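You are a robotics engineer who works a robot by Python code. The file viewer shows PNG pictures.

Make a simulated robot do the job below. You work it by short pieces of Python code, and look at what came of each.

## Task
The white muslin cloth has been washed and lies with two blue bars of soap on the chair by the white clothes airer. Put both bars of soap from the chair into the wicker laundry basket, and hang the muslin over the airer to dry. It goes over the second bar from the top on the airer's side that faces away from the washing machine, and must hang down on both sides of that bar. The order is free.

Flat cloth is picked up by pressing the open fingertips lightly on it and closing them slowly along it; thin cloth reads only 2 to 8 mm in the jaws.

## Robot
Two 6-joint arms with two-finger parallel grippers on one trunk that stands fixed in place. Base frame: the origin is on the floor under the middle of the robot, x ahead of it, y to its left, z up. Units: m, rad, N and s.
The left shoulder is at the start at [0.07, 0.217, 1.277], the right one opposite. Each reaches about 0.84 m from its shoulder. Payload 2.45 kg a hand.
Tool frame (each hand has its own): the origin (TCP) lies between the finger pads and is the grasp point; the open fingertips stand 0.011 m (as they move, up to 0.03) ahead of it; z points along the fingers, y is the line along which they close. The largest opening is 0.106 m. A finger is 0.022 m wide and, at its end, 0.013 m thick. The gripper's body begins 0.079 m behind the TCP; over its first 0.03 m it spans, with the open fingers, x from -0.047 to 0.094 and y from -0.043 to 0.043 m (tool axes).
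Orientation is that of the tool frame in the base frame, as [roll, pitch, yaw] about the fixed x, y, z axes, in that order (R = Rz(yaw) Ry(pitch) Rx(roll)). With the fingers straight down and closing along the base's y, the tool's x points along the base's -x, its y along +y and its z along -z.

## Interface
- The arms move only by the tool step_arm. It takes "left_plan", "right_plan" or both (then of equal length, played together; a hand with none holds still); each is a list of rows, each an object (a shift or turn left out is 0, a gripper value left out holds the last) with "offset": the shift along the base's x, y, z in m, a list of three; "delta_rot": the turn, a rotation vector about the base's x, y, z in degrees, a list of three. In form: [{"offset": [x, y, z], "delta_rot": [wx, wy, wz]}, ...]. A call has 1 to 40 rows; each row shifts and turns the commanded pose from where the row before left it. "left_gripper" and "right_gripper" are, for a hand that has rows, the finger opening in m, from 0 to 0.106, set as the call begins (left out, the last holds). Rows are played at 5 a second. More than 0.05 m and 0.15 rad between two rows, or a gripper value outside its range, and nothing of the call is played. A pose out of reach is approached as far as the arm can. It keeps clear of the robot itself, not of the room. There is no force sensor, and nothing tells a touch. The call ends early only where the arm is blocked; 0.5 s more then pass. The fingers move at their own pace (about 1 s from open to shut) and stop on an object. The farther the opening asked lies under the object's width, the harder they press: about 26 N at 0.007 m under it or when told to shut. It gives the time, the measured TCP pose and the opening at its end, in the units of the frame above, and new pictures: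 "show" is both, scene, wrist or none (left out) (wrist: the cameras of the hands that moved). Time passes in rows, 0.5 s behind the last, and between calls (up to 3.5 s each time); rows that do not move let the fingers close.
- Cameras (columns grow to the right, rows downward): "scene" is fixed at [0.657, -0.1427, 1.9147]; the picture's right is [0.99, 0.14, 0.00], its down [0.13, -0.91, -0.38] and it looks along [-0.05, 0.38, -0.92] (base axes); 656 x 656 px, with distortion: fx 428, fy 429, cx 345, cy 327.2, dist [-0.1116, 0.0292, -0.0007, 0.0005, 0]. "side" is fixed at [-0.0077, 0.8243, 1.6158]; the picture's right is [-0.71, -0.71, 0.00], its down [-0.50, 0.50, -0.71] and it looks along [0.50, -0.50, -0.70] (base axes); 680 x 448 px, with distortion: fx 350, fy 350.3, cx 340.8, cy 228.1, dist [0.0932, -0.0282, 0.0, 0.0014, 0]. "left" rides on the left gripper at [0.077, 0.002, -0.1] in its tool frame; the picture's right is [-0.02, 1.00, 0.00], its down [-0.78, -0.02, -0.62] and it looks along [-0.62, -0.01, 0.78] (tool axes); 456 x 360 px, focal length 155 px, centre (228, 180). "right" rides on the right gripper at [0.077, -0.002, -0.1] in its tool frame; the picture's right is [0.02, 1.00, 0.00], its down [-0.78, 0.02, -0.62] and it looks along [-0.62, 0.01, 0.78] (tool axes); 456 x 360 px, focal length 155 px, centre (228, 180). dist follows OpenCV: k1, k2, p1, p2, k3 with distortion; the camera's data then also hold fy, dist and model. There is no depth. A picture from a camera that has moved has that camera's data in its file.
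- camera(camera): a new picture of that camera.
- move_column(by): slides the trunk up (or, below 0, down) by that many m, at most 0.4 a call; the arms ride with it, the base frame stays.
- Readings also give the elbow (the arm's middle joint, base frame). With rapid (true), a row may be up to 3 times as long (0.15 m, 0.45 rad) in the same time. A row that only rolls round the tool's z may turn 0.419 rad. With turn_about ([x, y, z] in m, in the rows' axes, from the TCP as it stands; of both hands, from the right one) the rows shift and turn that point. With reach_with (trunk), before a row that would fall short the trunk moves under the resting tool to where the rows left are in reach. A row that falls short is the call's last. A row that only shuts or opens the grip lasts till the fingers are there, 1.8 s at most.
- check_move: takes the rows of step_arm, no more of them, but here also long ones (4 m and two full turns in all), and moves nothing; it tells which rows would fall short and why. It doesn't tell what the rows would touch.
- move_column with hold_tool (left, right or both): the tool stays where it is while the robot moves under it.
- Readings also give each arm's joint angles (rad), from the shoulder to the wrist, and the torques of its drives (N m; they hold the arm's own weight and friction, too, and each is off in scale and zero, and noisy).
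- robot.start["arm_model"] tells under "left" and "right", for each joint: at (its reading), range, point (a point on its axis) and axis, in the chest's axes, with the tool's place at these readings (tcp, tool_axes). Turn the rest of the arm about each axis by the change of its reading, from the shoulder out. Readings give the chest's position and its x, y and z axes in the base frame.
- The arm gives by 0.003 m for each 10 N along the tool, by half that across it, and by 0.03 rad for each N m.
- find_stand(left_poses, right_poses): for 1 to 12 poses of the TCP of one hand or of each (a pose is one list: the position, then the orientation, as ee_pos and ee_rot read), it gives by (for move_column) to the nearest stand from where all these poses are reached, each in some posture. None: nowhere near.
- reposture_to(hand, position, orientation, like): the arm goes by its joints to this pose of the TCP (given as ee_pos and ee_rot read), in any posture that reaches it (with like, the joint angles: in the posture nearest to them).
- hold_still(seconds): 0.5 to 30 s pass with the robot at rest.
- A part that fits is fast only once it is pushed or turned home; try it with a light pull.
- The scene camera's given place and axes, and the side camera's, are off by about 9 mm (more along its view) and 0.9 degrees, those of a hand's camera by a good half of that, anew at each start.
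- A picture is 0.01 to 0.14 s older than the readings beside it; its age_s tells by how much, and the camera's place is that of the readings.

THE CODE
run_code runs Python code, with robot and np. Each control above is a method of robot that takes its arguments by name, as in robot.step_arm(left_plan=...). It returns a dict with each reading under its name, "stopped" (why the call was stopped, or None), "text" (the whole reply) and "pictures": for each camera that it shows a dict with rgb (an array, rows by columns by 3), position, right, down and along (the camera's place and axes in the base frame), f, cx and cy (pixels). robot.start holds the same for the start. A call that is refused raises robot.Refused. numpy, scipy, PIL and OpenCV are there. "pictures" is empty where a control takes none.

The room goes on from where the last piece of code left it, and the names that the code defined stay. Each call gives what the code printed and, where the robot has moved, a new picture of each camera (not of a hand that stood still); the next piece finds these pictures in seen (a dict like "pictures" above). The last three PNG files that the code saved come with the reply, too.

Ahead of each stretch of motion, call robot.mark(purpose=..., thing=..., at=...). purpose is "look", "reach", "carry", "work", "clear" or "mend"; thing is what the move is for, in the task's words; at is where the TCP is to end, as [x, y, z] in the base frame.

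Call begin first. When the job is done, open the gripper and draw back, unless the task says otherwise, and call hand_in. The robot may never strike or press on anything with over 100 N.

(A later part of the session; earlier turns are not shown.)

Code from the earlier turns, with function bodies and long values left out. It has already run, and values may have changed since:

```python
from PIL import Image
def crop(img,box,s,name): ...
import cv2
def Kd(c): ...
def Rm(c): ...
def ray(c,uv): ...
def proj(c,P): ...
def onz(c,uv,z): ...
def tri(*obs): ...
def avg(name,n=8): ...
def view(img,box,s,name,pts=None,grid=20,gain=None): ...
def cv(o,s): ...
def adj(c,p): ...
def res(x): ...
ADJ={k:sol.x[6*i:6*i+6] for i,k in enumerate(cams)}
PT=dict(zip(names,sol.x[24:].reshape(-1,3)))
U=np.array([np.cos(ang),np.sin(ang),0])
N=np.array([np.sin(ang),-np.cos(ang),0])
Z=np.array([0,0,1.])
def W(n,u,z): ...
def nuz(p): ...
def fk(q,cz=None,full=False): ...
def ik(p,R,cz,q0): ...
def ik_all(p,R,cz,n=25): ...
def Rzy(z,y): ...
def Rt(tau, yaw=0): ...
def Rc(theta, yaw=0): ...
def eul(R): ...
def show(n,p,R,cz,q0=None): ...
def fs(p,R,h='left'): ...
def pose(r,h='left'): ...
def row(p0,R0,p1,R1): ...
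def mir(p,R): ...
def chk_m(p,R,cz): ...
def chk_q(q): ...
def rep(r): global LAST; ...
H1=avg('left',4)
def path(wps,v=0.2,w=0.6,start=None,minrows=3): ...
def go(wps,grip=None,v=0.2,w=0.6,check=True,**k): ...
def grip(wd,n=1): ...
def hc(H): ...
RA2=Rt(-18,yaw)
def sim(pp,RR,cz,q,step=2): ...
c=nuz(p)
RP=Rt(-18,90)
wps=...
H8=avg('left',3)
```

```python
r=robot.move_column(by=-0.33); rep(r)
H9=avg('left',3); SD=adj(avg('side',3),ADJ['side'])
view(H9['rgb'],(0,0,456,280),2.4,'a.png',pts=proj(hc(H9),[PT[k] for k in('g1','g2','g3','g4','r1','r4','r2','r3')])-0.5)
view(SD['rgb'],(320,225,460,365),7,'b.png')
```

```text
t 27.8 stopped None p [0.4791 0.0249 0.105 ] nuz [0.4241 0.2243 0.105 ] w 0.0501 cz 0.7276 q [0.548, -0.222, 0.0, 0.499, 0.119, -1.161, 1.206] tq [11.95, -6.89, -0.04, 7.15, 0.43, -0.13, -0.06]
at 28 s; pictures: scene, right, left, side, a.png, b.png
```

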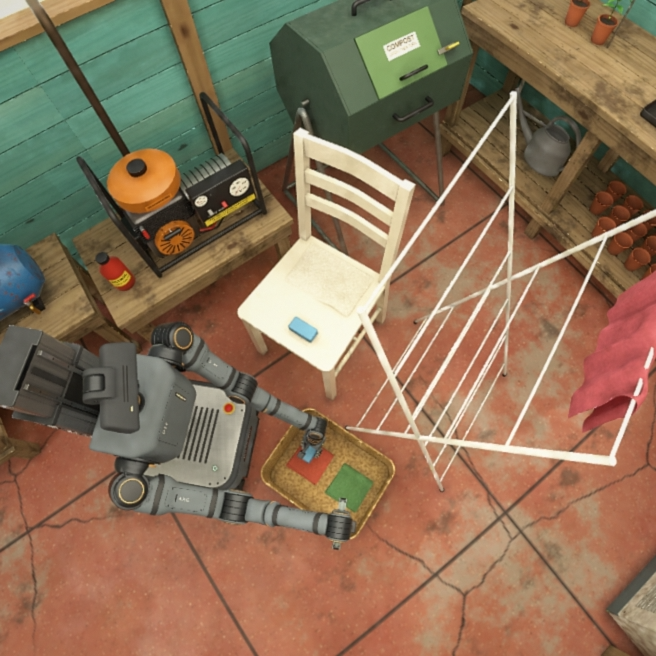

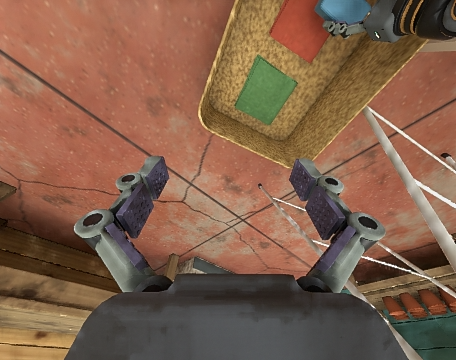

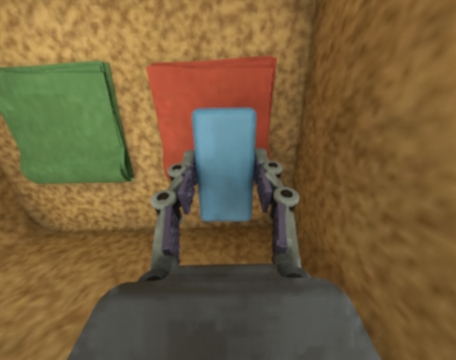

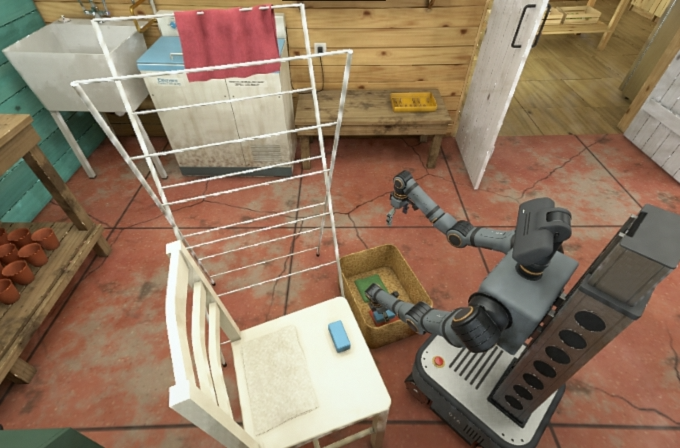

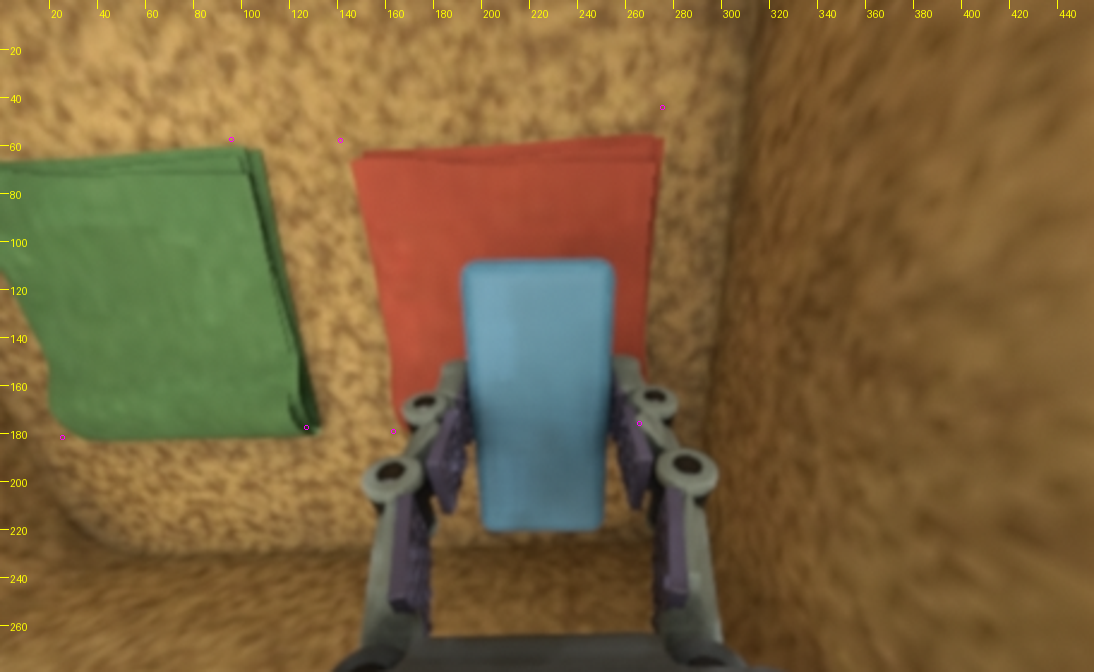

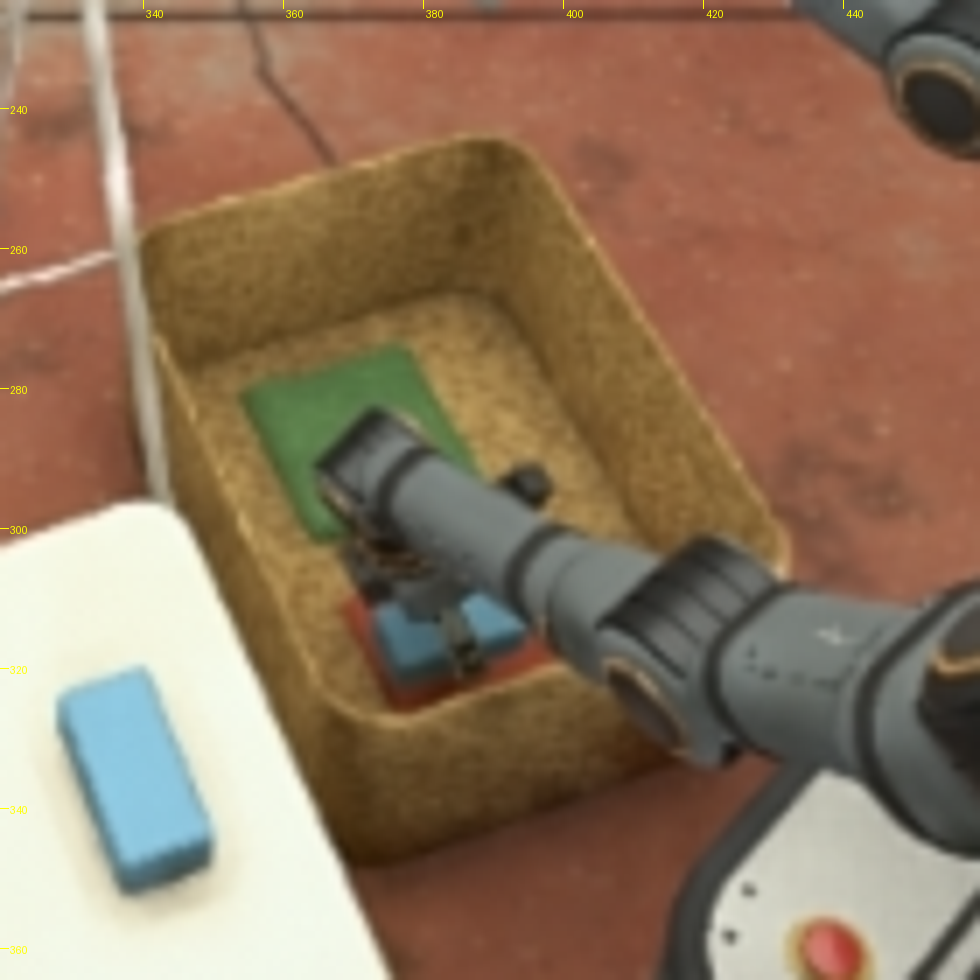

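```python
a=cv((40,10),4);b=cv((0,0),2.4)
for p1,p2 in [((630,361),(355,156)),((822,352),(662,136)),((567,358),(260,150)),((585,548),(320,434))]:
    P,e=tri((hc(H8),a(*p1)),(hc(H9),b(*p2)));print(nuz(P),e)
# floor by texture matching between the two views
def warp(H,z,box,res=0.002):
    n=np.arange(box[0],box[1],res);u=np.arange(box[2],box[3],res);NN,UU=np.meshgrid(n,u)
    P=NN[...,None]*N+UU[...,None]*U+z*Z; uv=(proj(H,P.reshape(-1,3))-0.5).reshape(*NN.shape,2).astype(np.float32)
    return cv2.remap(H['rgb'],uv[...,0],uv[...,1],cv2.INTER_LINEAR)
for z in np.arange(-0.01,0.03,0.004):
    w1=cv2.GaussianBlur(warp(hc(H8),z,(0.36,0.62,0.05,0.1)).mean(2),(0,0),1);w2=cv2.GaussianBlur(warp(hc(H9),z,(0.36,0.62,0.05,0.1)).mean(2),(0,0),2)
    w1-=cv2.GaussianBlur(w1,(0,0),8);w2-=cv2.GaussianBlur(w2,(0,0),8)
    print(round(z,3),np.corrcoef(w1.ravel(),w2.ravel())[0,1].round(2),end='; ')
RH=avg('right',3)
view(RH['rgb'],(190,0,456,180),4,'a.png')
```

```text
[ 0.5166  0.1136 -0.0048] [0.0002, 0.0002]
[0.3626 0.1134 0.0105] [0.0006, 0.0006]
[ 0.5684  0.1089 -0.0094] [0.0009, 0.0009]
[0.5686 0.2629 0.0006] [0.0016, 0.0016]
-0.01 0.5; -0.006 0.45; -0.002 0.44; 0.002 0.43; 0.006 0.43; 0.01 0.42; 0.014 0.41; 0.018 0.4; 0.022 0.38; 0.026 0.37;
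at 28 s; pictures: a.png
```

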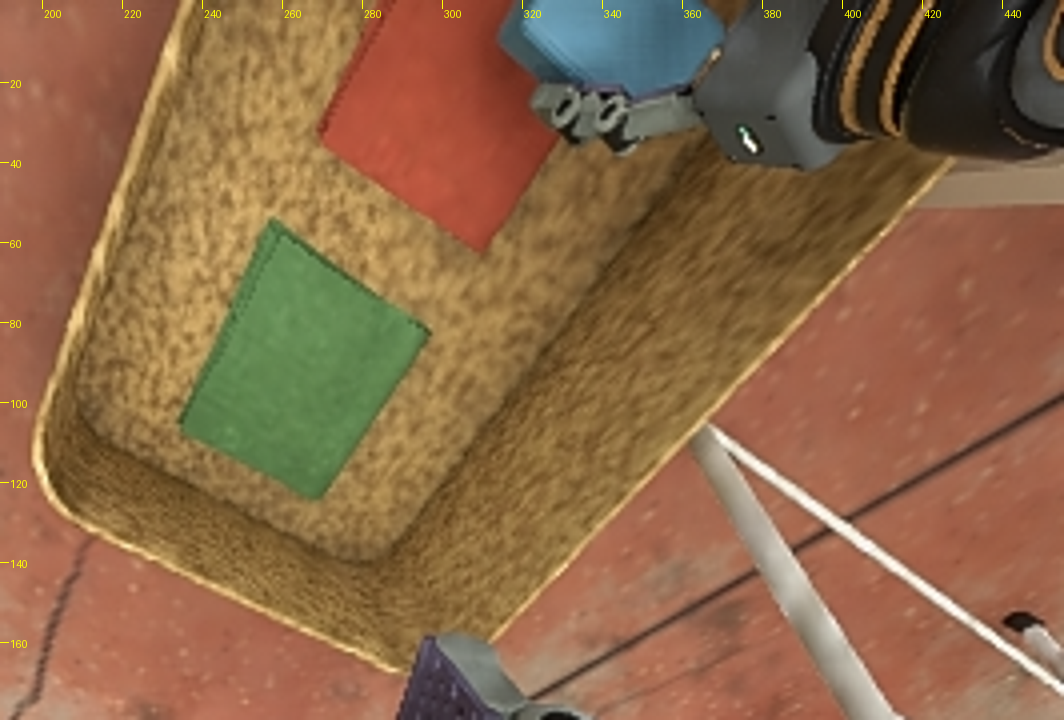

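```python
c_=cv((190,0),4)
for p1,p2 in [((318,137),(353,160)),((271,217),(260,150)),((281,234),(247,174)),((432,333),(320,434))]:
    P,e=tri((RH,c_(*p1)),(hc(H9),b(*p2)));print(nuz(P),e)
```

```text
[0.5119 0.1183 0.0081] [0.0007, 0.0007]
[0.5601 0.1125 0.0033] [0.0005, 0.0005]
[0.5656 0.1237 0.0091] [0.0002, 0.0002]
[0.5646 0.2637 0.0061] [0.0014, 0.0014]
at 28 s; pictures: none, as the robot has not moved
```

```python
r=robot.move_column(by=-0.053); rep(r)
H10=avg('left',2)
robot.mark(purpose='clear',thing='first blue bar of soap',at=(pose(LAST)[0]+np.array([0,0,0.3])).tolist())
grip(0.08,3)
H11=avg('left',2)
Image.fromarray(np.hstack([H10['rgb'],H11['rgb']])).resize((1368,540)).save('a.png')
```

```text
t 29.1 stopped None p [0.4791 0.0249 0.0535] nuz [0.4241 0.2243 0.0535] w 0.0501 cz 0.6731 q [0.552, -0.222, 0.0, 0.496, 0.119, -1.157, 1.206] tq [11.98, -5.69, -0.12, 6.71, 0.5, -0.12, -0.11]
t 30.2 stopped None p [0.4804 0.0262 0.0526] nuz [0.4247 0.226  0.0526] w 0.0805 cz 0.6731 q [0.55, -0.22, 0.0, 0.496, 0.12, -1.157, 1.206] tq [11.2, -5.61, -0.15, 6.73, 0.37, -0.23, -0.06]
at 30 s; pictures: scene, right, left, side, a.png
```

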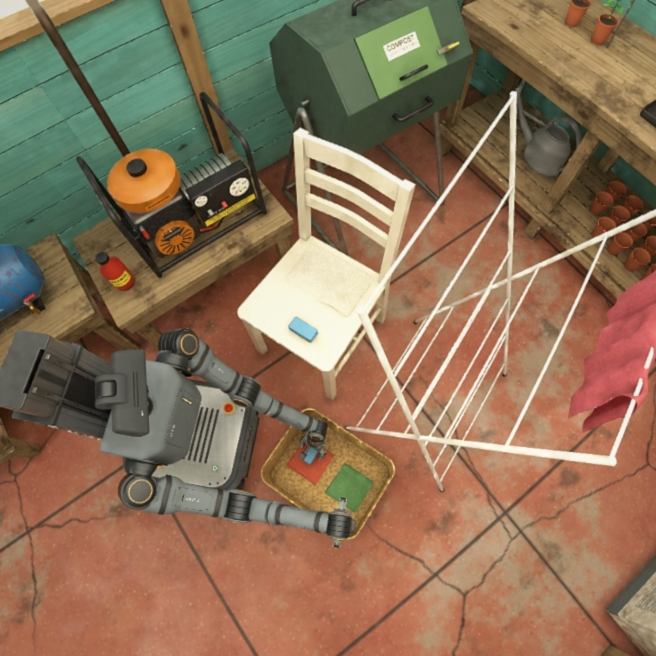

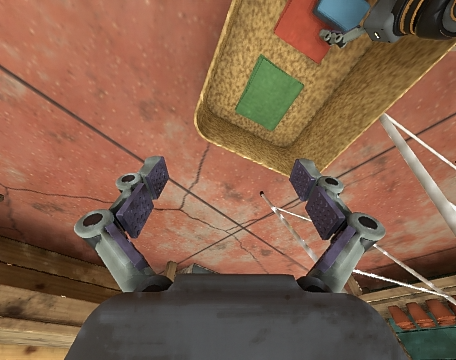

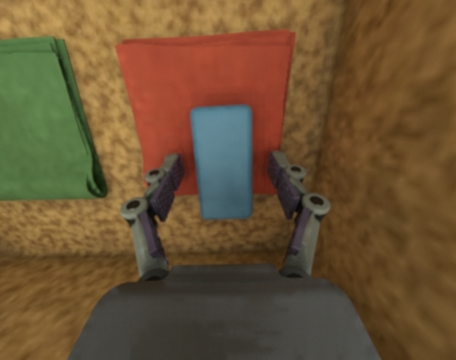

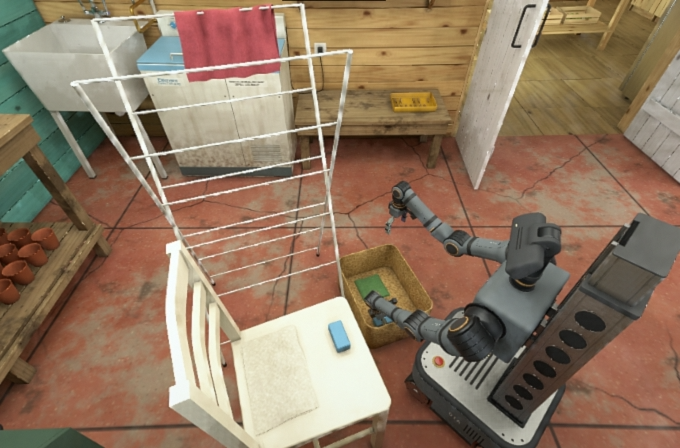

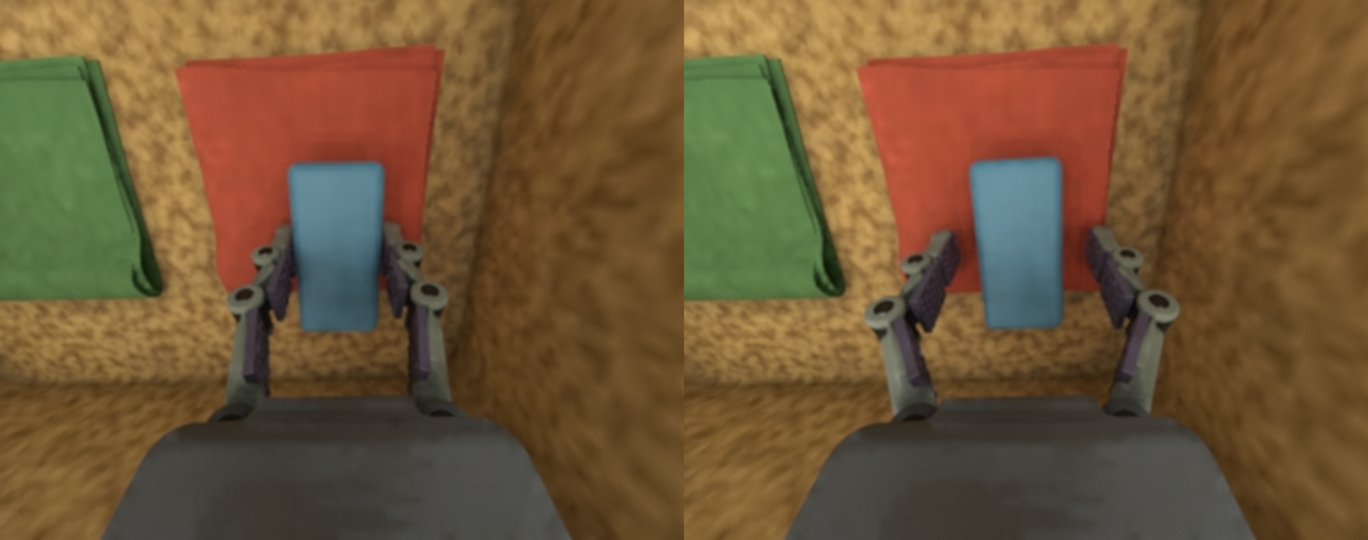

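```python
for cz in (0.98,1.02,1.05):
    print('cz',cz)
    for p,R in [(W(0.21,0.537,0.49),Rt(-18)),(W(0.215,0.53,0.55),Rt(-18)),(W(0.215,0.53,0.58),Rt(-18)),(W(0.30,0.40,0.55),Rt(-18,45)),(W(0.25,0.45,0.56),Rt(-18,25))]:
        print('  ',nuz(p).round(2),*ik(p,R,cz,[0,0.5,0,1.5,0.3,-1.7,0]))
for cz in (0.56,0.57,0.58,0.59):
    for n_,u_ in ((0.515,0.222),(0.525,0.222)):
        print(cz,n_,*ik(W(n_,u_,0.05),RP,cz,[0.6,-0.2,0,0.6,0,-1.2,1.3]))
```

```text
cz 0.98
   [0.21 0.54 0.49] [ 0.2104  0.4001  0.      1.3602  0.2312 -1.8587 -0.5405] 3.347022842084053e-14
   [0.21 0.53 0.55] [ 0.2018  0.4533  0.      1.5432  0.3074 -2.0071 -0.4914] 0.005472102831627882
   [0.21 0.53 0.58] [ 0.162   0.5421  0.      1.6519  0.4417 -2.0071 -0.4295] 0.019899450833908604
   [0.3  0.4  0.55] [ 0.2404  0.1542  0.      1.5589  0.3026 -2.0071  0.4066] 0.02290604483941483
   [0.25 0.45 0.56] [ 0.1426  0.3539  0.      1.6761  0.4187 -2.0071  0.0656] 0.029278391994717396
cz 1.02
   [0.21 0.54 0.49] [ 0.2308  0.3592  0.      1.2191  0.1848 -1.7384 -0.5623] 2.4183629096522195e-11
   [0.21 0.53 0.55] [ 0.2102  0.3993  0.      1.4277  0.2357 -1.9242 -0.5239] 1.167316735294744e-08
   [0.21 0.53 0.58] [ 0.2141  0.4307  0.      1.5083  0.2736 -2.0068 -0.5059] 1.2220394888563801e-08
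   [0.3  0.4  0.55] [ 0.2783  0.1134  0.      1.42    0.2213 -1.9948  0.3644] 3.178623996319976e-14
   [0.25 0.45 0.56] [ 0.1975  0.2603  0.      1.5201  0.261  -2.0071 -0.0096] 0.007133665290221813
cz 1.05
   [0.21 0.54 0.49] [ 0.2607  0.3306  0.      1.0912  0.1528 -1.6396 -0.5769] 3.449314202830786e-10
   [0.21 0.53 0.55] [ 0.2159  0.3691  0.      1.3346  0.2006 -1.8375 -0.5401] 5.09111906090305e-13
   [0.21 0.53 0.58] [ 0.2102  0.3993  0.      1.4277  0.2357 -1.9242 -0.5239] 1.1673207281755368e-08
   [0.3  0.4  0.55] [ 0.2793  0.1053  0.      1.3265  0.206  -1.904   0.3449] 4.3235713580951056e-14
   [0.25 0.45 0.56] [ 0.2113  0.2318  0.      1.423   0.2164 -1.9521 -0.0345] 6.251164888737281e-11
0.56 0.515 [ 0.9366 -0.28    0.      0.1904  0.1529 -1.2083  1.3108] 0.0016022055007934802
0.56 0.525 [ 0.9407 -0.2836  0.      0.1904  0.1514 -1.19    1.3155] 0.007835074019586096
0.57 0.515 [ 0.9204 -0.2781  0.      0.1904  0.1506 -1.1811  1.3055] 0.0051491462747182025
0.57 0.525 [ 0.9246 -0.2817  0.      0.1904  0.149  -1.1631  1.3103] 0.011369311497167042
0.58 0.515 [ 0.9044 -0.2762  0.      0.1903  0.1484 -1.1537  1.3002] 0.008818471542838132
0.58 0.525 [ 0.9085 -0.2799  0.      0.1904  0.1467 -1.136   1.3051] 0.015026674557752648
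0.59 0.515 [ 0.8883 -0.2743  0.      0.1904  0.1463 -1.1262  1.295 ] 0.012611835666503965
0.59 0.525 [ 0.8926 -0.278   0.      0.1904  0.1445 -1.1088  1.3   ] 0.018808762911723325
at 30 s; pictures: none, as the robot has not moved
```

```python
RP2=Rt(-18,115)
for cz in (0.545,0.555,0.565):
    for n_,u_ in ((0.515,0.225),(0.522,0.225)):
        q,e=ik(W(n_,u_,0.05),RP2,cz,[0.6,-0.2,0,0.6,0,-1.2,1.3]); print(cz,n_,q,round(e,4),nuz(fk(q,cz,True)[2][5]))
robot.mark(purpose='clear',thing='first blue bar of soap',at=(pose(LAST)[0]+np.array([0,0,0.38])).tolist())
r=robot.move_column(by=0.38); rep(r)
pB0=W(0.215,0.535,0.545)
robot.mark(purpose='reach',thing='second blue bar of soap',at=W(0.21,0.537,0.49).tolist())
wps=[(W(0.375,0.31,0.49),Rt(-18,70)),(W(0.28,0.44,0.555),Rt(-18,28)),(pB0,Rt(-18))]
r=go(wps,grip=0.106,v=0.16,w=0.55)
H12=avg('left',3)
view(H12['rgb'],(70,20,390,280),3.3,'a.png')
```

```text
0.545 0.515 [ 0.5977 -0.306   0.      0.8136  0.059  -1.3792  1.7319] 0.0 [0.4867 0.2857 0.2564]
0.545 0.522 [ 0.6398 -0.3037  0.      0.7463  0.0685 -1.3517  1.7375] 0.0 [0.4937 0.2857 0.2564]
0.555 0.515 [ 0.6126 -0.2996  0.      0.7595  0.0675 -1.3395  1.7279] 0.0 [0.4867 0.2857 0.2564]
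0.555 0.522 [ 0.6582 -0.2973  0.      0.6858  0.0778 -1.3089  1.7331] 0.0 [0.4937 0.2857 0.2564]
0.565 0.515 [ 0.6315 -0.2931  0.      0.6983  0.077  -1.2966  1.7236] 0.0 [0.4867 0.2857 0.2564]
0.565 0.522 [ 0.6823 -0.2909  0.      0.615   0.0887 -1.2615  1.728 ] 0.0 [0.4937 0.2857 0.2564]
t 35.3 stopped None p [0.4798 0.0246 0.4312] nuz [0.4248 0.2243 0.4312] w 0.0805 cz 1.0519 q [0.543, -0.222, 0.0, 0.51, 0.117, -1.164, 1.208] tq [10.66, -6.85, 0.07, 6.93, 0.29, -0.3, -0.02]
17 rows; err [0.0004 0.0015 0.0018]
t 39.3 stopped None p [0.4207 0.3962 0.5468] nuz [0.2148 0.5365 0.5468] w 0.1059 cz 1.0533 q [0.218, 0.379, 0.0, 1.314, 0.206, -1.819, -0.548] tq [8.32, 8.7, -0.3, 7.84, -0.3, -0.26, 0.0]
at 39 s; pictures: scene, right, left, side, a.png
```

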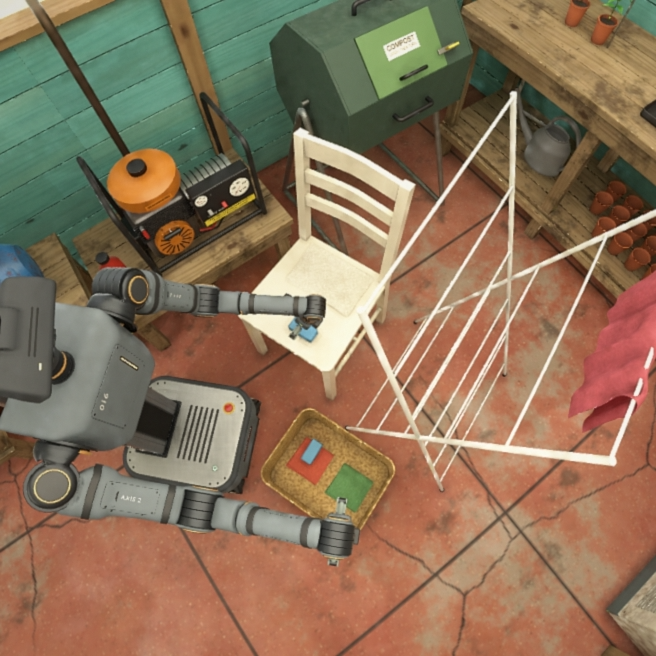

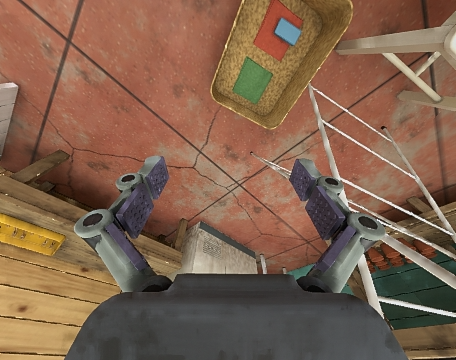

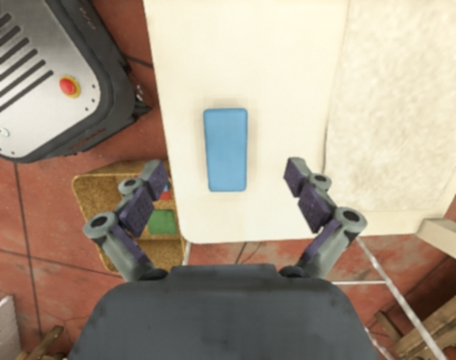

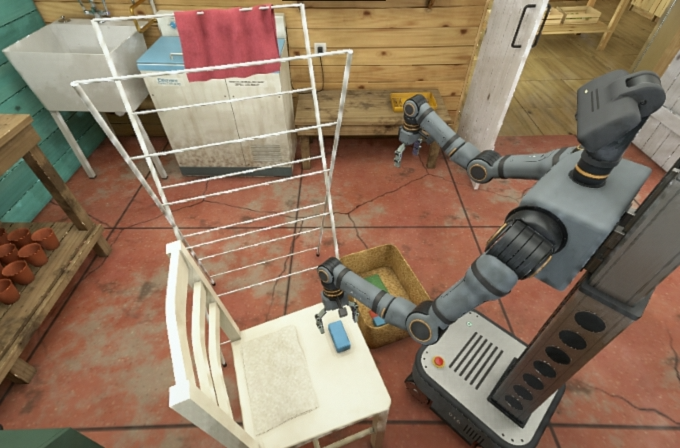

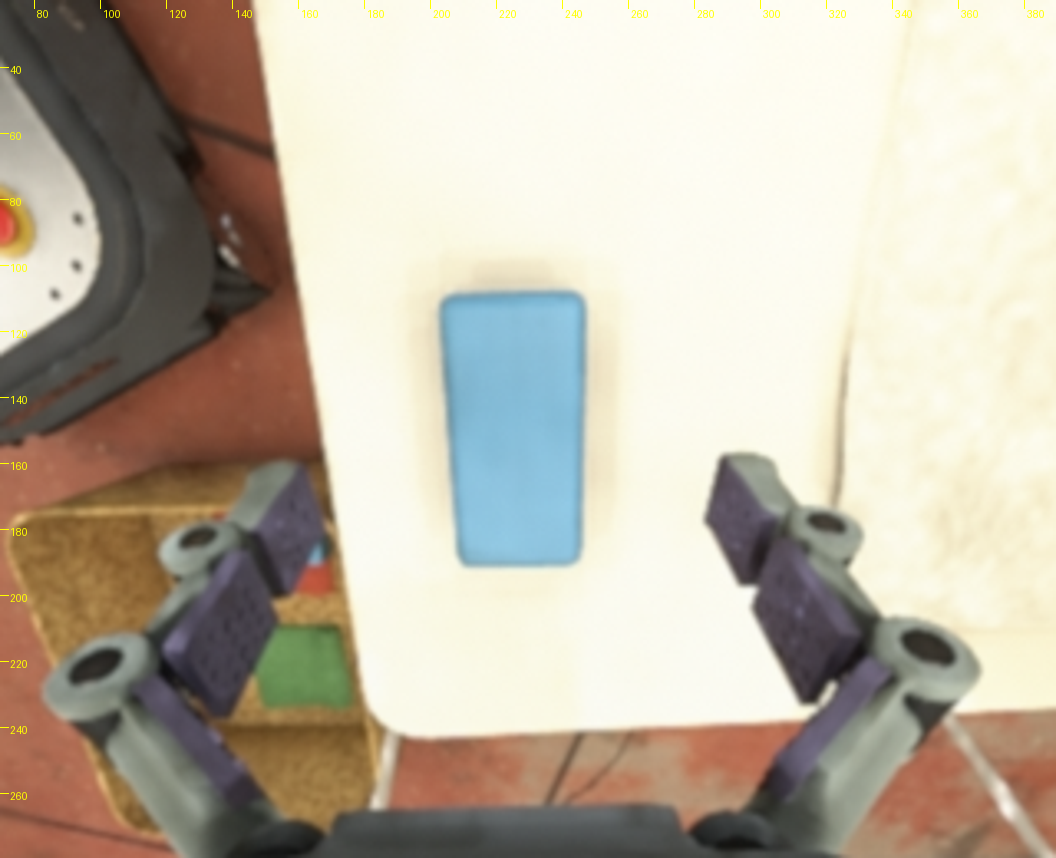

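```python
g=cv((70,20),3.3)
for z in (0.476,0.48,0.485):
    Q=np.array([nuz(onz(hc(H12),g(*p),z)) for p in [(439,294),(587,290),(582,566),(458,567)]]); c=Q.mean(0); d=(Q[2]+Q[3]-Q[0]-Q[1])/2
    print(z,c,d,(Q[1]+Q[2]-Q[0]-Q[3])/2)
Q=np.array([nuz(onz(hc(H12),g(*p),0.48)) for p in [(439,294),(587,290),(582,566),(458,567)]]); c=Q.mean(0)
gB=W(c[0]+0.004,c[1],0.488)
r=go([(gB,Rt(-18))],v=0.05,minrows=6)
H13=avg('left',2)
```

```text
0.476 [0.2068 0.5379 0.476 ] [0.1023 0.0001 0.    ] [0.0001 0.0505 0.    ]
0.48 [0.2061 0.538  0.48  ] [0.1001 0.0001 0.    ] [0.0001 0.0494 0.    ]
0.485 [0.2051 0.5381 0.485 ] [0.0974 0.0001 0.    ] [0.0001 0.0481 0.    ]
8 rows; err [-0.0007 -0.0005  0.0013]
t 41.7 stopped None p [0.4163 0.399  0.4893] nuz [0.2096 0.5372 0.4893] w 0.1059 cz 1.0533 q [0.26, 0.332, 0.0, 1.084, 0.154, -1.63, -0.579] tq [8.18, 8.12, -0.05, 7.94, -0.33, -0.37, -0.01]
at 42 s; pictures: scene, left, side
```

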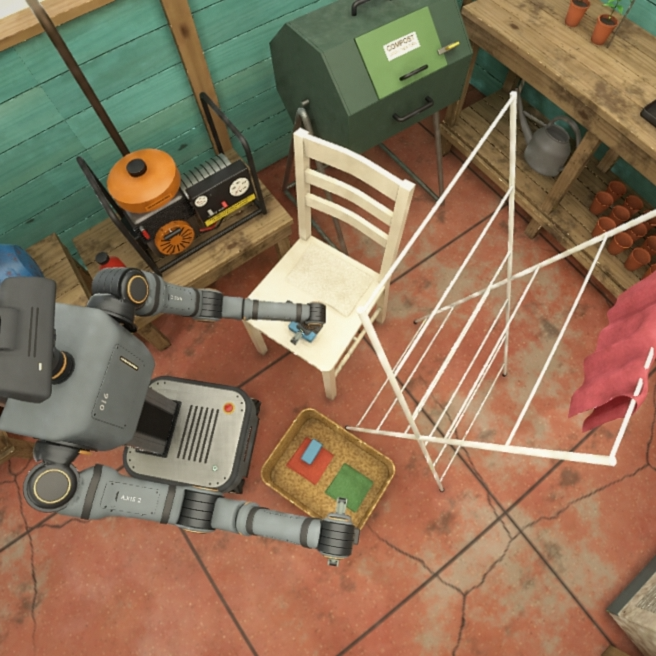

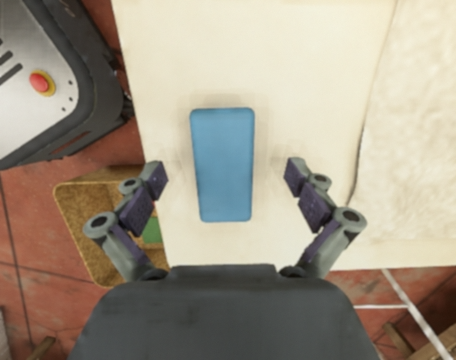

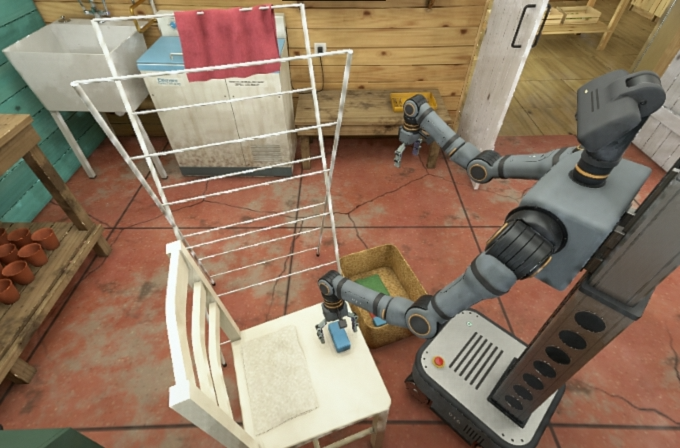

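```python
grip(0.036,5)
p,R=pose(LAST); c=nuz(p); cz=LAST['chest position'][2]
for n_,u_,czf in [(0.522,0.228,0.575),(0.525,0.228,0.57),(0.528,0.226,0.565),(0.53,0.226,0.56),(0.535,0.226,0.55)]:
    zf=0.05+cz-czf
    wps=[(W(c[0]+0.005,c[1]-0.008,0.535),Rt(-18)),(W(0.36,0.40,0.545),Rt(-18,50)),(W(0.47,0.29,zf+0.003),Rt(-18,95)),(W(n_,u_,zf),RP2)]
    rows,pp,RR=path(wps,v=0.16,w=0.55)
    q=ik(pp[-1],RR[-1],cz,[0.6,-0.2,0,0.6,0,-1.2,1.3])[0]
    print(n_,u_,czf,len(rows),q.round(3),nuz(fk(q,cz,True)[2][5]),robot.check_move(left_plan=rows)['text'][:130])
```

```text
t 43.7 stopped None p [0.4162 0.3982 0.4882] nuz [0.2099 0.5364 0.4882] w 0.0499 cz 1.0533 q [0.262, 0.33, 0.0, 1.082, 0.154, -1.634, -0.579] tq [8.07, 9.31, -0.09, 7.23, -0.2, -0.49, -0.07]
0.522 0.228 0.575 22 [ 0.72  -0.279  0.     0.522  0.107 -1.206  1.718] [0.4937 0.2887 0.7347] every row is in reach
0.525 0.228 0.57 22 [ 0.729 -0.281  0.     0.523  0.107 -1.214  1.722] [0.4967 0.2887 0.7397] every row is in reach
0.528 0.226 0.565 22 [ 0.736 -0.287  0.     0.526  0.103 -1.223  1.729] [0.4997 0.2867 0.7447] every row is in reach
0.53 0.226 0.56 22 [ 0.737 -0.29   0.     0.54   0.101 -1.238  1.734] [0.5017 0.2867 0.7497] every row is in reach
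0.535 0.226 0.55 22 [ 0.75  -0.294  0.     0.55   0.099 -1.26   1.742] [0.5067 0.2867 0.7597] every row is in reach
at 44 s; pictures: scene, left, side
```

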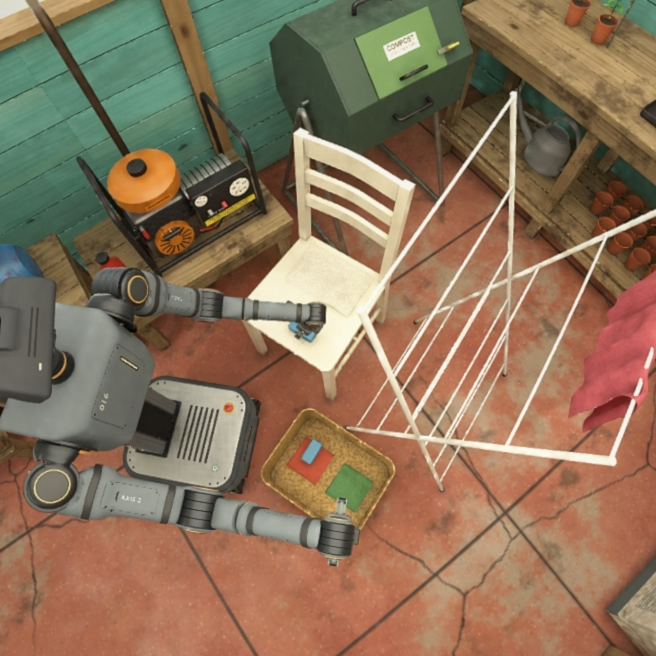

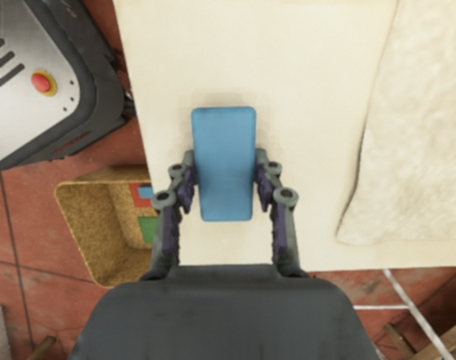

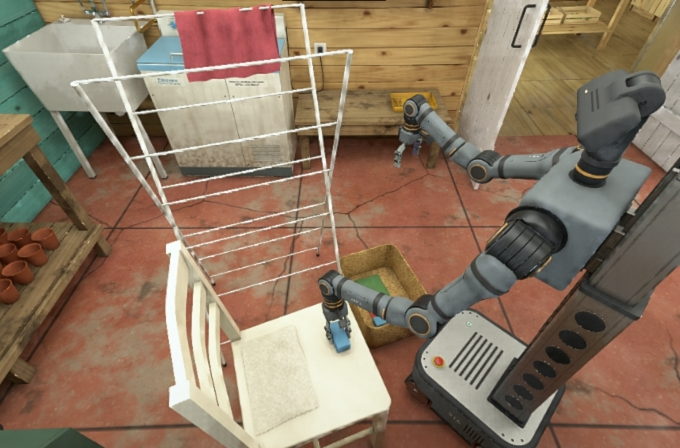

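```python
zf=0.05+cz-0.565
robot.mark(purpose='carry',thing='second blue bar of soap',at=W(0.528,0.226,0.05).tolist())
wps=[(W(c[0]+0.005,c[1]-0.008,0.535),Rt(-18)),(W(0.36,0.40,0.545),Rt(-18,50)),(W(0.47,0.29,zf+0.003),Rt(-18,95)),(W(0.528,0.226,zf),RP2)]
r=go(wps,v=0.16,w=0.55)
if r and not r['stopped'] and abs(nuz(pose(r)[0])[1]-0.226)<0.008:
    r=robot.move_column(by=-0.39); rep(r)
    H14=avg('left',2)
    p,R=pose(r); c=nuz(p)
    ax=R[:,0].copy();ax[2]=0;ax/=np.linalg.norm(ax); ay=R[:,1]
    foot=[np.r_[p[:2],0.012]+ax*(sx*0.05+0.004)+ay*sy*0.025 for sx in(-1,1) for sy in(-1,1)]+[np.r_[p[:2],0.03]+ay*sy*0.053 for sy in(-1,1)]
    view(H14['rgb'],(60,0,400,280),3,'a.png',pts=proj(hc(H14),foot)-0.5)
```

```text
22 rows; err [ 0.0004  0.001  -0.0005]
t 49.4 stopped None p [ 0.5745 -0.0163  0.5378] nuz [0.528  0.2271 0.5378] w 0.0499 cz 1.0524 q [0.724, -0.288, 0.0, 0.555, 0.094, -1.246, 1.738] tq [13.84, -6.95, -0.09, 9.07, 0.41, -0.03, -0.07]
t 54.3 stopped None p [ 0.5738 -0.0165  0.1486] nuz [0.5274 0.2266 0.1486] w 0.0499 cz 0.6637 q [0.735, -0.288, 0.0, 0.534, 0.098, -1.236, 1.738] tq [14.54, -6.46, 0.24, 8.78, 0.52, 0.12, -0.08]
at 54 s; pictures: scene, right, left, side, a.png
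```

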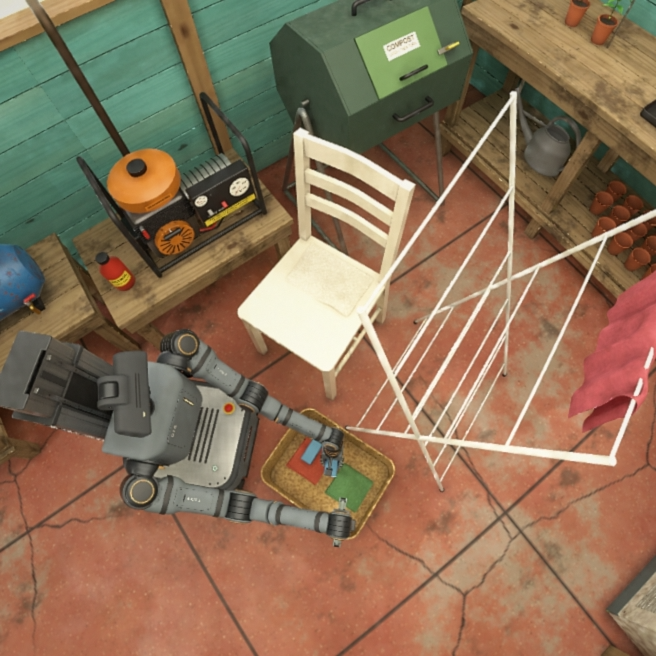

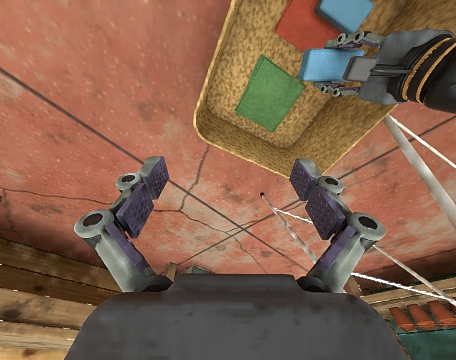

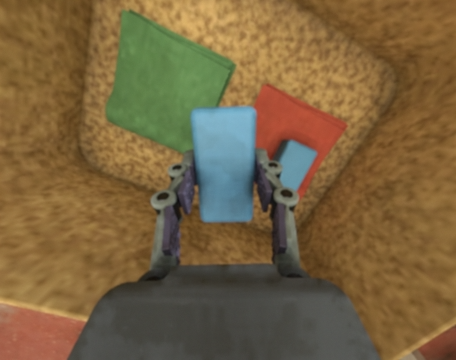

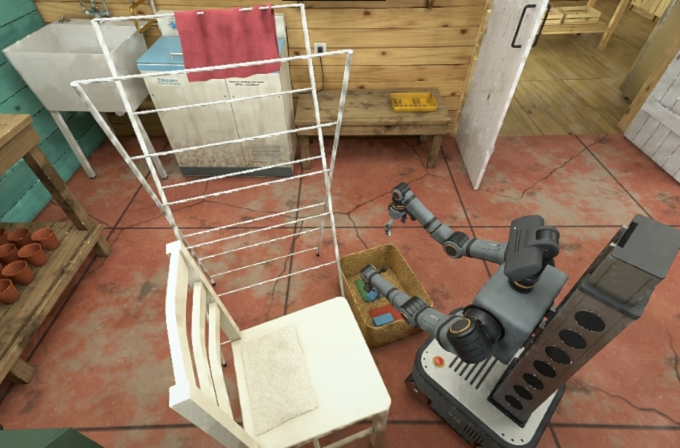

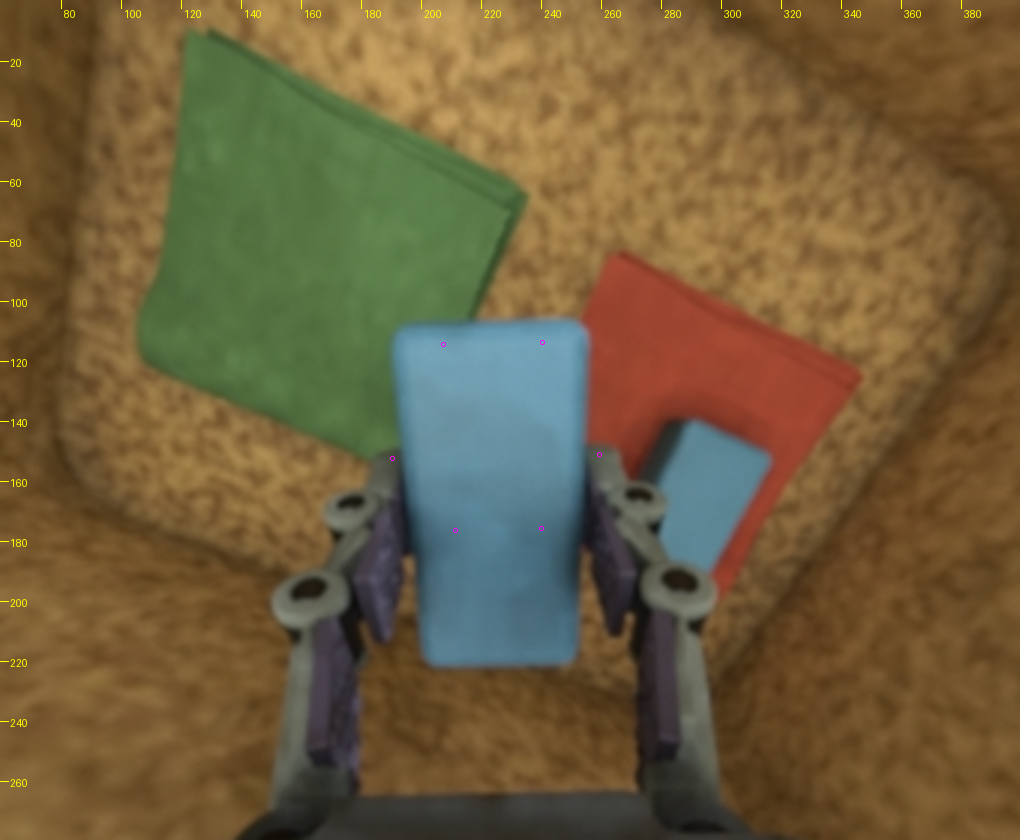

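```python
r=robot.move_column(by=-0.099); rep(r)
if not r['stopped']:
    robot.mark(purpose='clear',thing='second blue bar of soap',at=(pose(LAST)[0]+np.array([0,0,0.25])).tolist())
    grip(0.076,3)
    H15=avg('left',2); view(H15['rgb'],(60,0,400,280),3,'a.png')
```

```text
t 56.1 stopped None p [ 0.573  -0.0166  0.0483] nuz [0.5267 0.2262 0.0483] w 0.0499 cz 0.5639 q [0.733, -0.288, 0.0, 0.538, 0.096, -1.237, 1.737] tq [14.28, -6.31, 0.17, 8.14, 0.62, 0.1, -0.08]
t 58.1 stopped None p [ 0.5755 -0.0168  0.0473] nuz [0.5291 0.2271 0.0473] w 0.0764 cz 0.5639 q [0.754, -0.286, 0.0, 0.501, 0.103, -1.222, 1.737] tq [14.04, -5.72, -0.03, 7.86, 0.46, 0.15, -0.07]
at 58 s; pictures: scene, right, left, side, a.png
```

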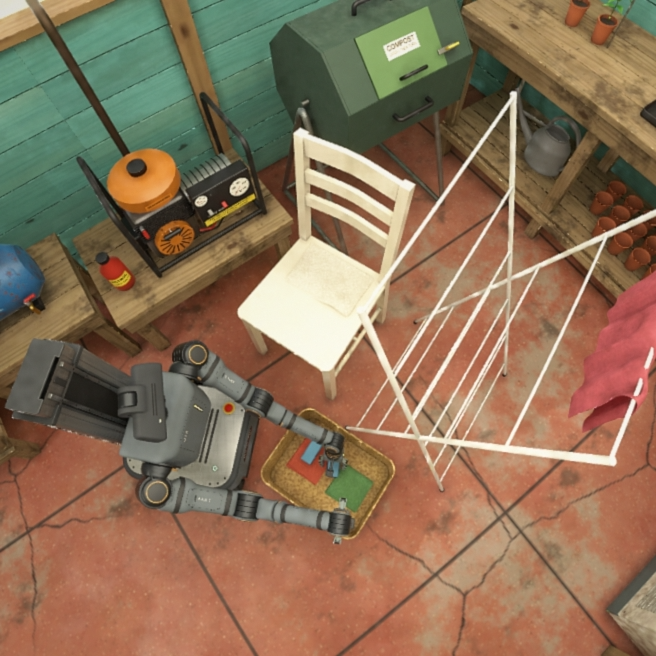

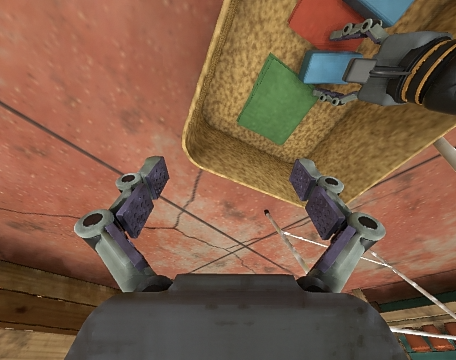

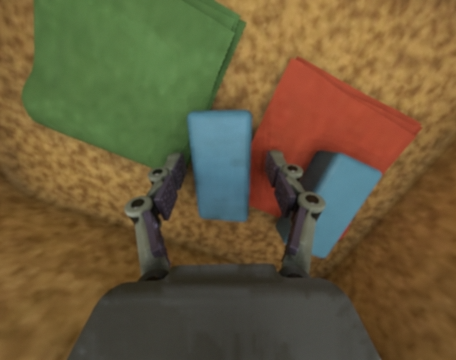

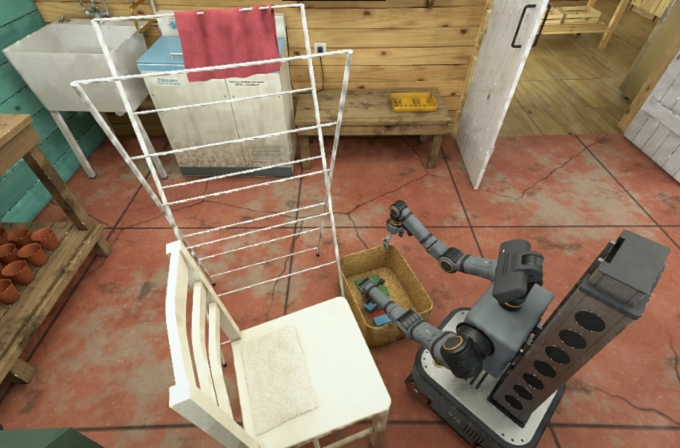

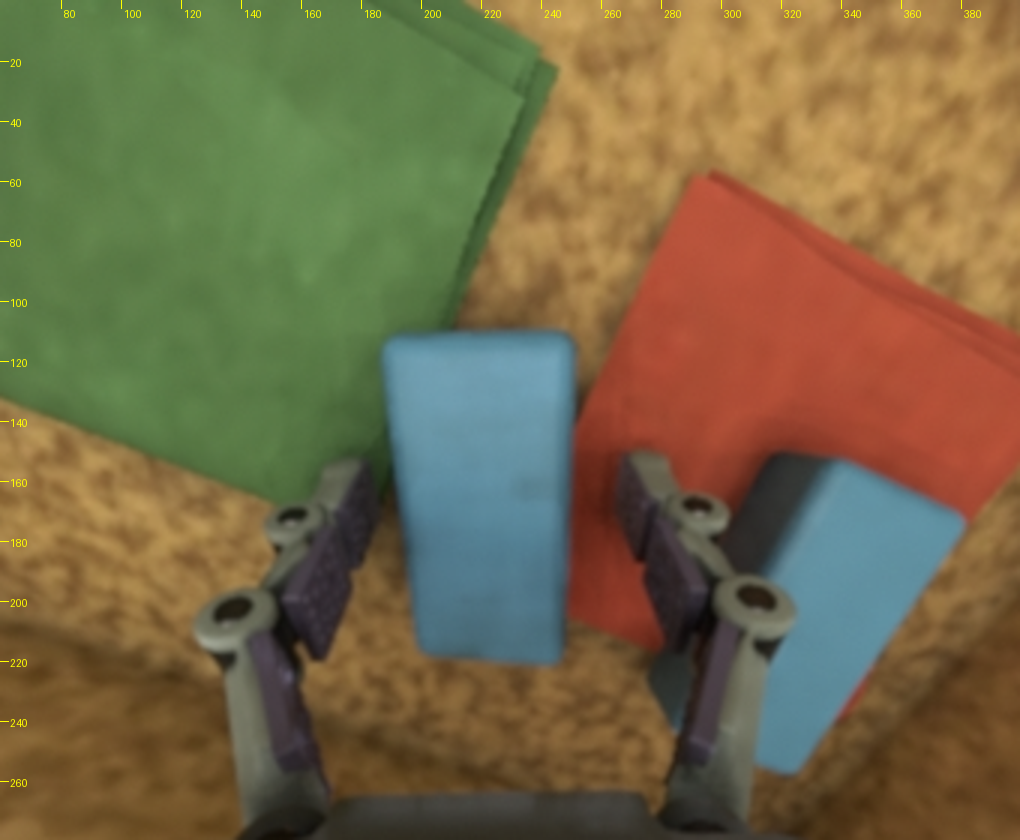

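```python
box=(-0.06,0.42,0.6,0.94)
SC=adj(avg('scene',6),ADJ['scene']);SD=adj(avg('side',6),ADJ['side'])
def enh(im):
    g=im.astype(float).mean(2); g=g-cv2.GaussianBlur(g,(0,0),25); return np.clip(128+g*7,0,255).astype(np.uint8)
ims=[]
for H in (hc(H1),hc(H13),SC,SD):
    H=dict(H)
    w=enh(warp(H,0.453,box,0.001)); w=cv2.cvtColor(w,cv2.COLOR_GRAY2RGB)
    for n_ in np.arange(0,0.41,0.05): cv2.line(w,(int((n_-box[0])*1000),0),(int((n_-box[0])*1000),10),(255,0,0)); cv2.putText(w,'%.2f'%n_,(int((n_-box[0])*1000)-12,22),0,0.33,(255,0,0))
    for u_ in np.arange(0.65,0.93,0.05): cv2.line(w,(0,int((u_-box[2])*1000)),(10,int((u_-box[2])*1000)),(255,0,0)); cv2.putText(w,'%.2f'%u_,(12,int((u_-box[2])*1000)+4),0,0.33,(255,0,0))
    ims.append(w)
Image.fromarray(np.vstack([np.hstack(ims[:2]),np.hstack(ims[2:])])).resize((1344,952),Image.BICUBIC).save('a.png')
for cz in (0.74,0.77,0.8):
    for p,R in [(W(0.265,0.76,0.48),Rc(90)),(W(0.265,0.755,0.53),Rc(90)),(W(0.26,0.75,0.55),Rc(90))]:
        print(cz,nuz(p).round(3),*ik(p,R,cz,[1.1,0.6,0,0.6,0.2,-1.6,0.6]))
```

```text
0.74 [0.265 0.76  0.48 ] [ 1.0932  0.6701  0.      0.598   0.2959 -1.7745  0.5846] 1.0040470385480039e-09
0.74 [0.265 0.755 0.53 ] [ 1.1391  0.68    0.      0.6829  0.2815 -1.8974  0.5953] 8.079500759706145e-09
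0.74 [0.26 0.75 0.55] [ 1.1282  0.6958  0.      0.7594  0.3019 -1.9647  0.6087] 2.2303756796627492e-12
0.77 [0.265 0.76  0.48 ] [ 1.0658  0.6604  0.      0.5496  0.3041 -1.7025  0.5804] 1.7929724868386752e-12
0.77 [0.265 0.755 0.53 ] [ 1.0815  0.6786  0.      0.6774  0.3113 -1.8423  0.6037] 1.569654057171435e-11
0.77 [0.26 0.75 0.55] [ 1.0611  0.6979  0.      0.766   0.3394 -1.9132  0.6223] 2.3760667367216734e-14
0.8 [0.265 0.76  0.48 ] [ 1.0658  0.6455  0.      0.4611  0.2957 -1.6141  0.5667] 3.756326415219597e-11
0.8 [0.265 0.755 0.53 ] [ 1.0386  0.6722  0.      0.6513  0.3289 -1.7789  0.6056] 1.0947837685260925e-08
0.8 [0.26 0.75 0.55] [ 1.0066  0.6946  0.      0.7555  0.3647 -1.8549  0.6294] 3.0328954064153195e-12
at 58 s; pictures: a.png
```

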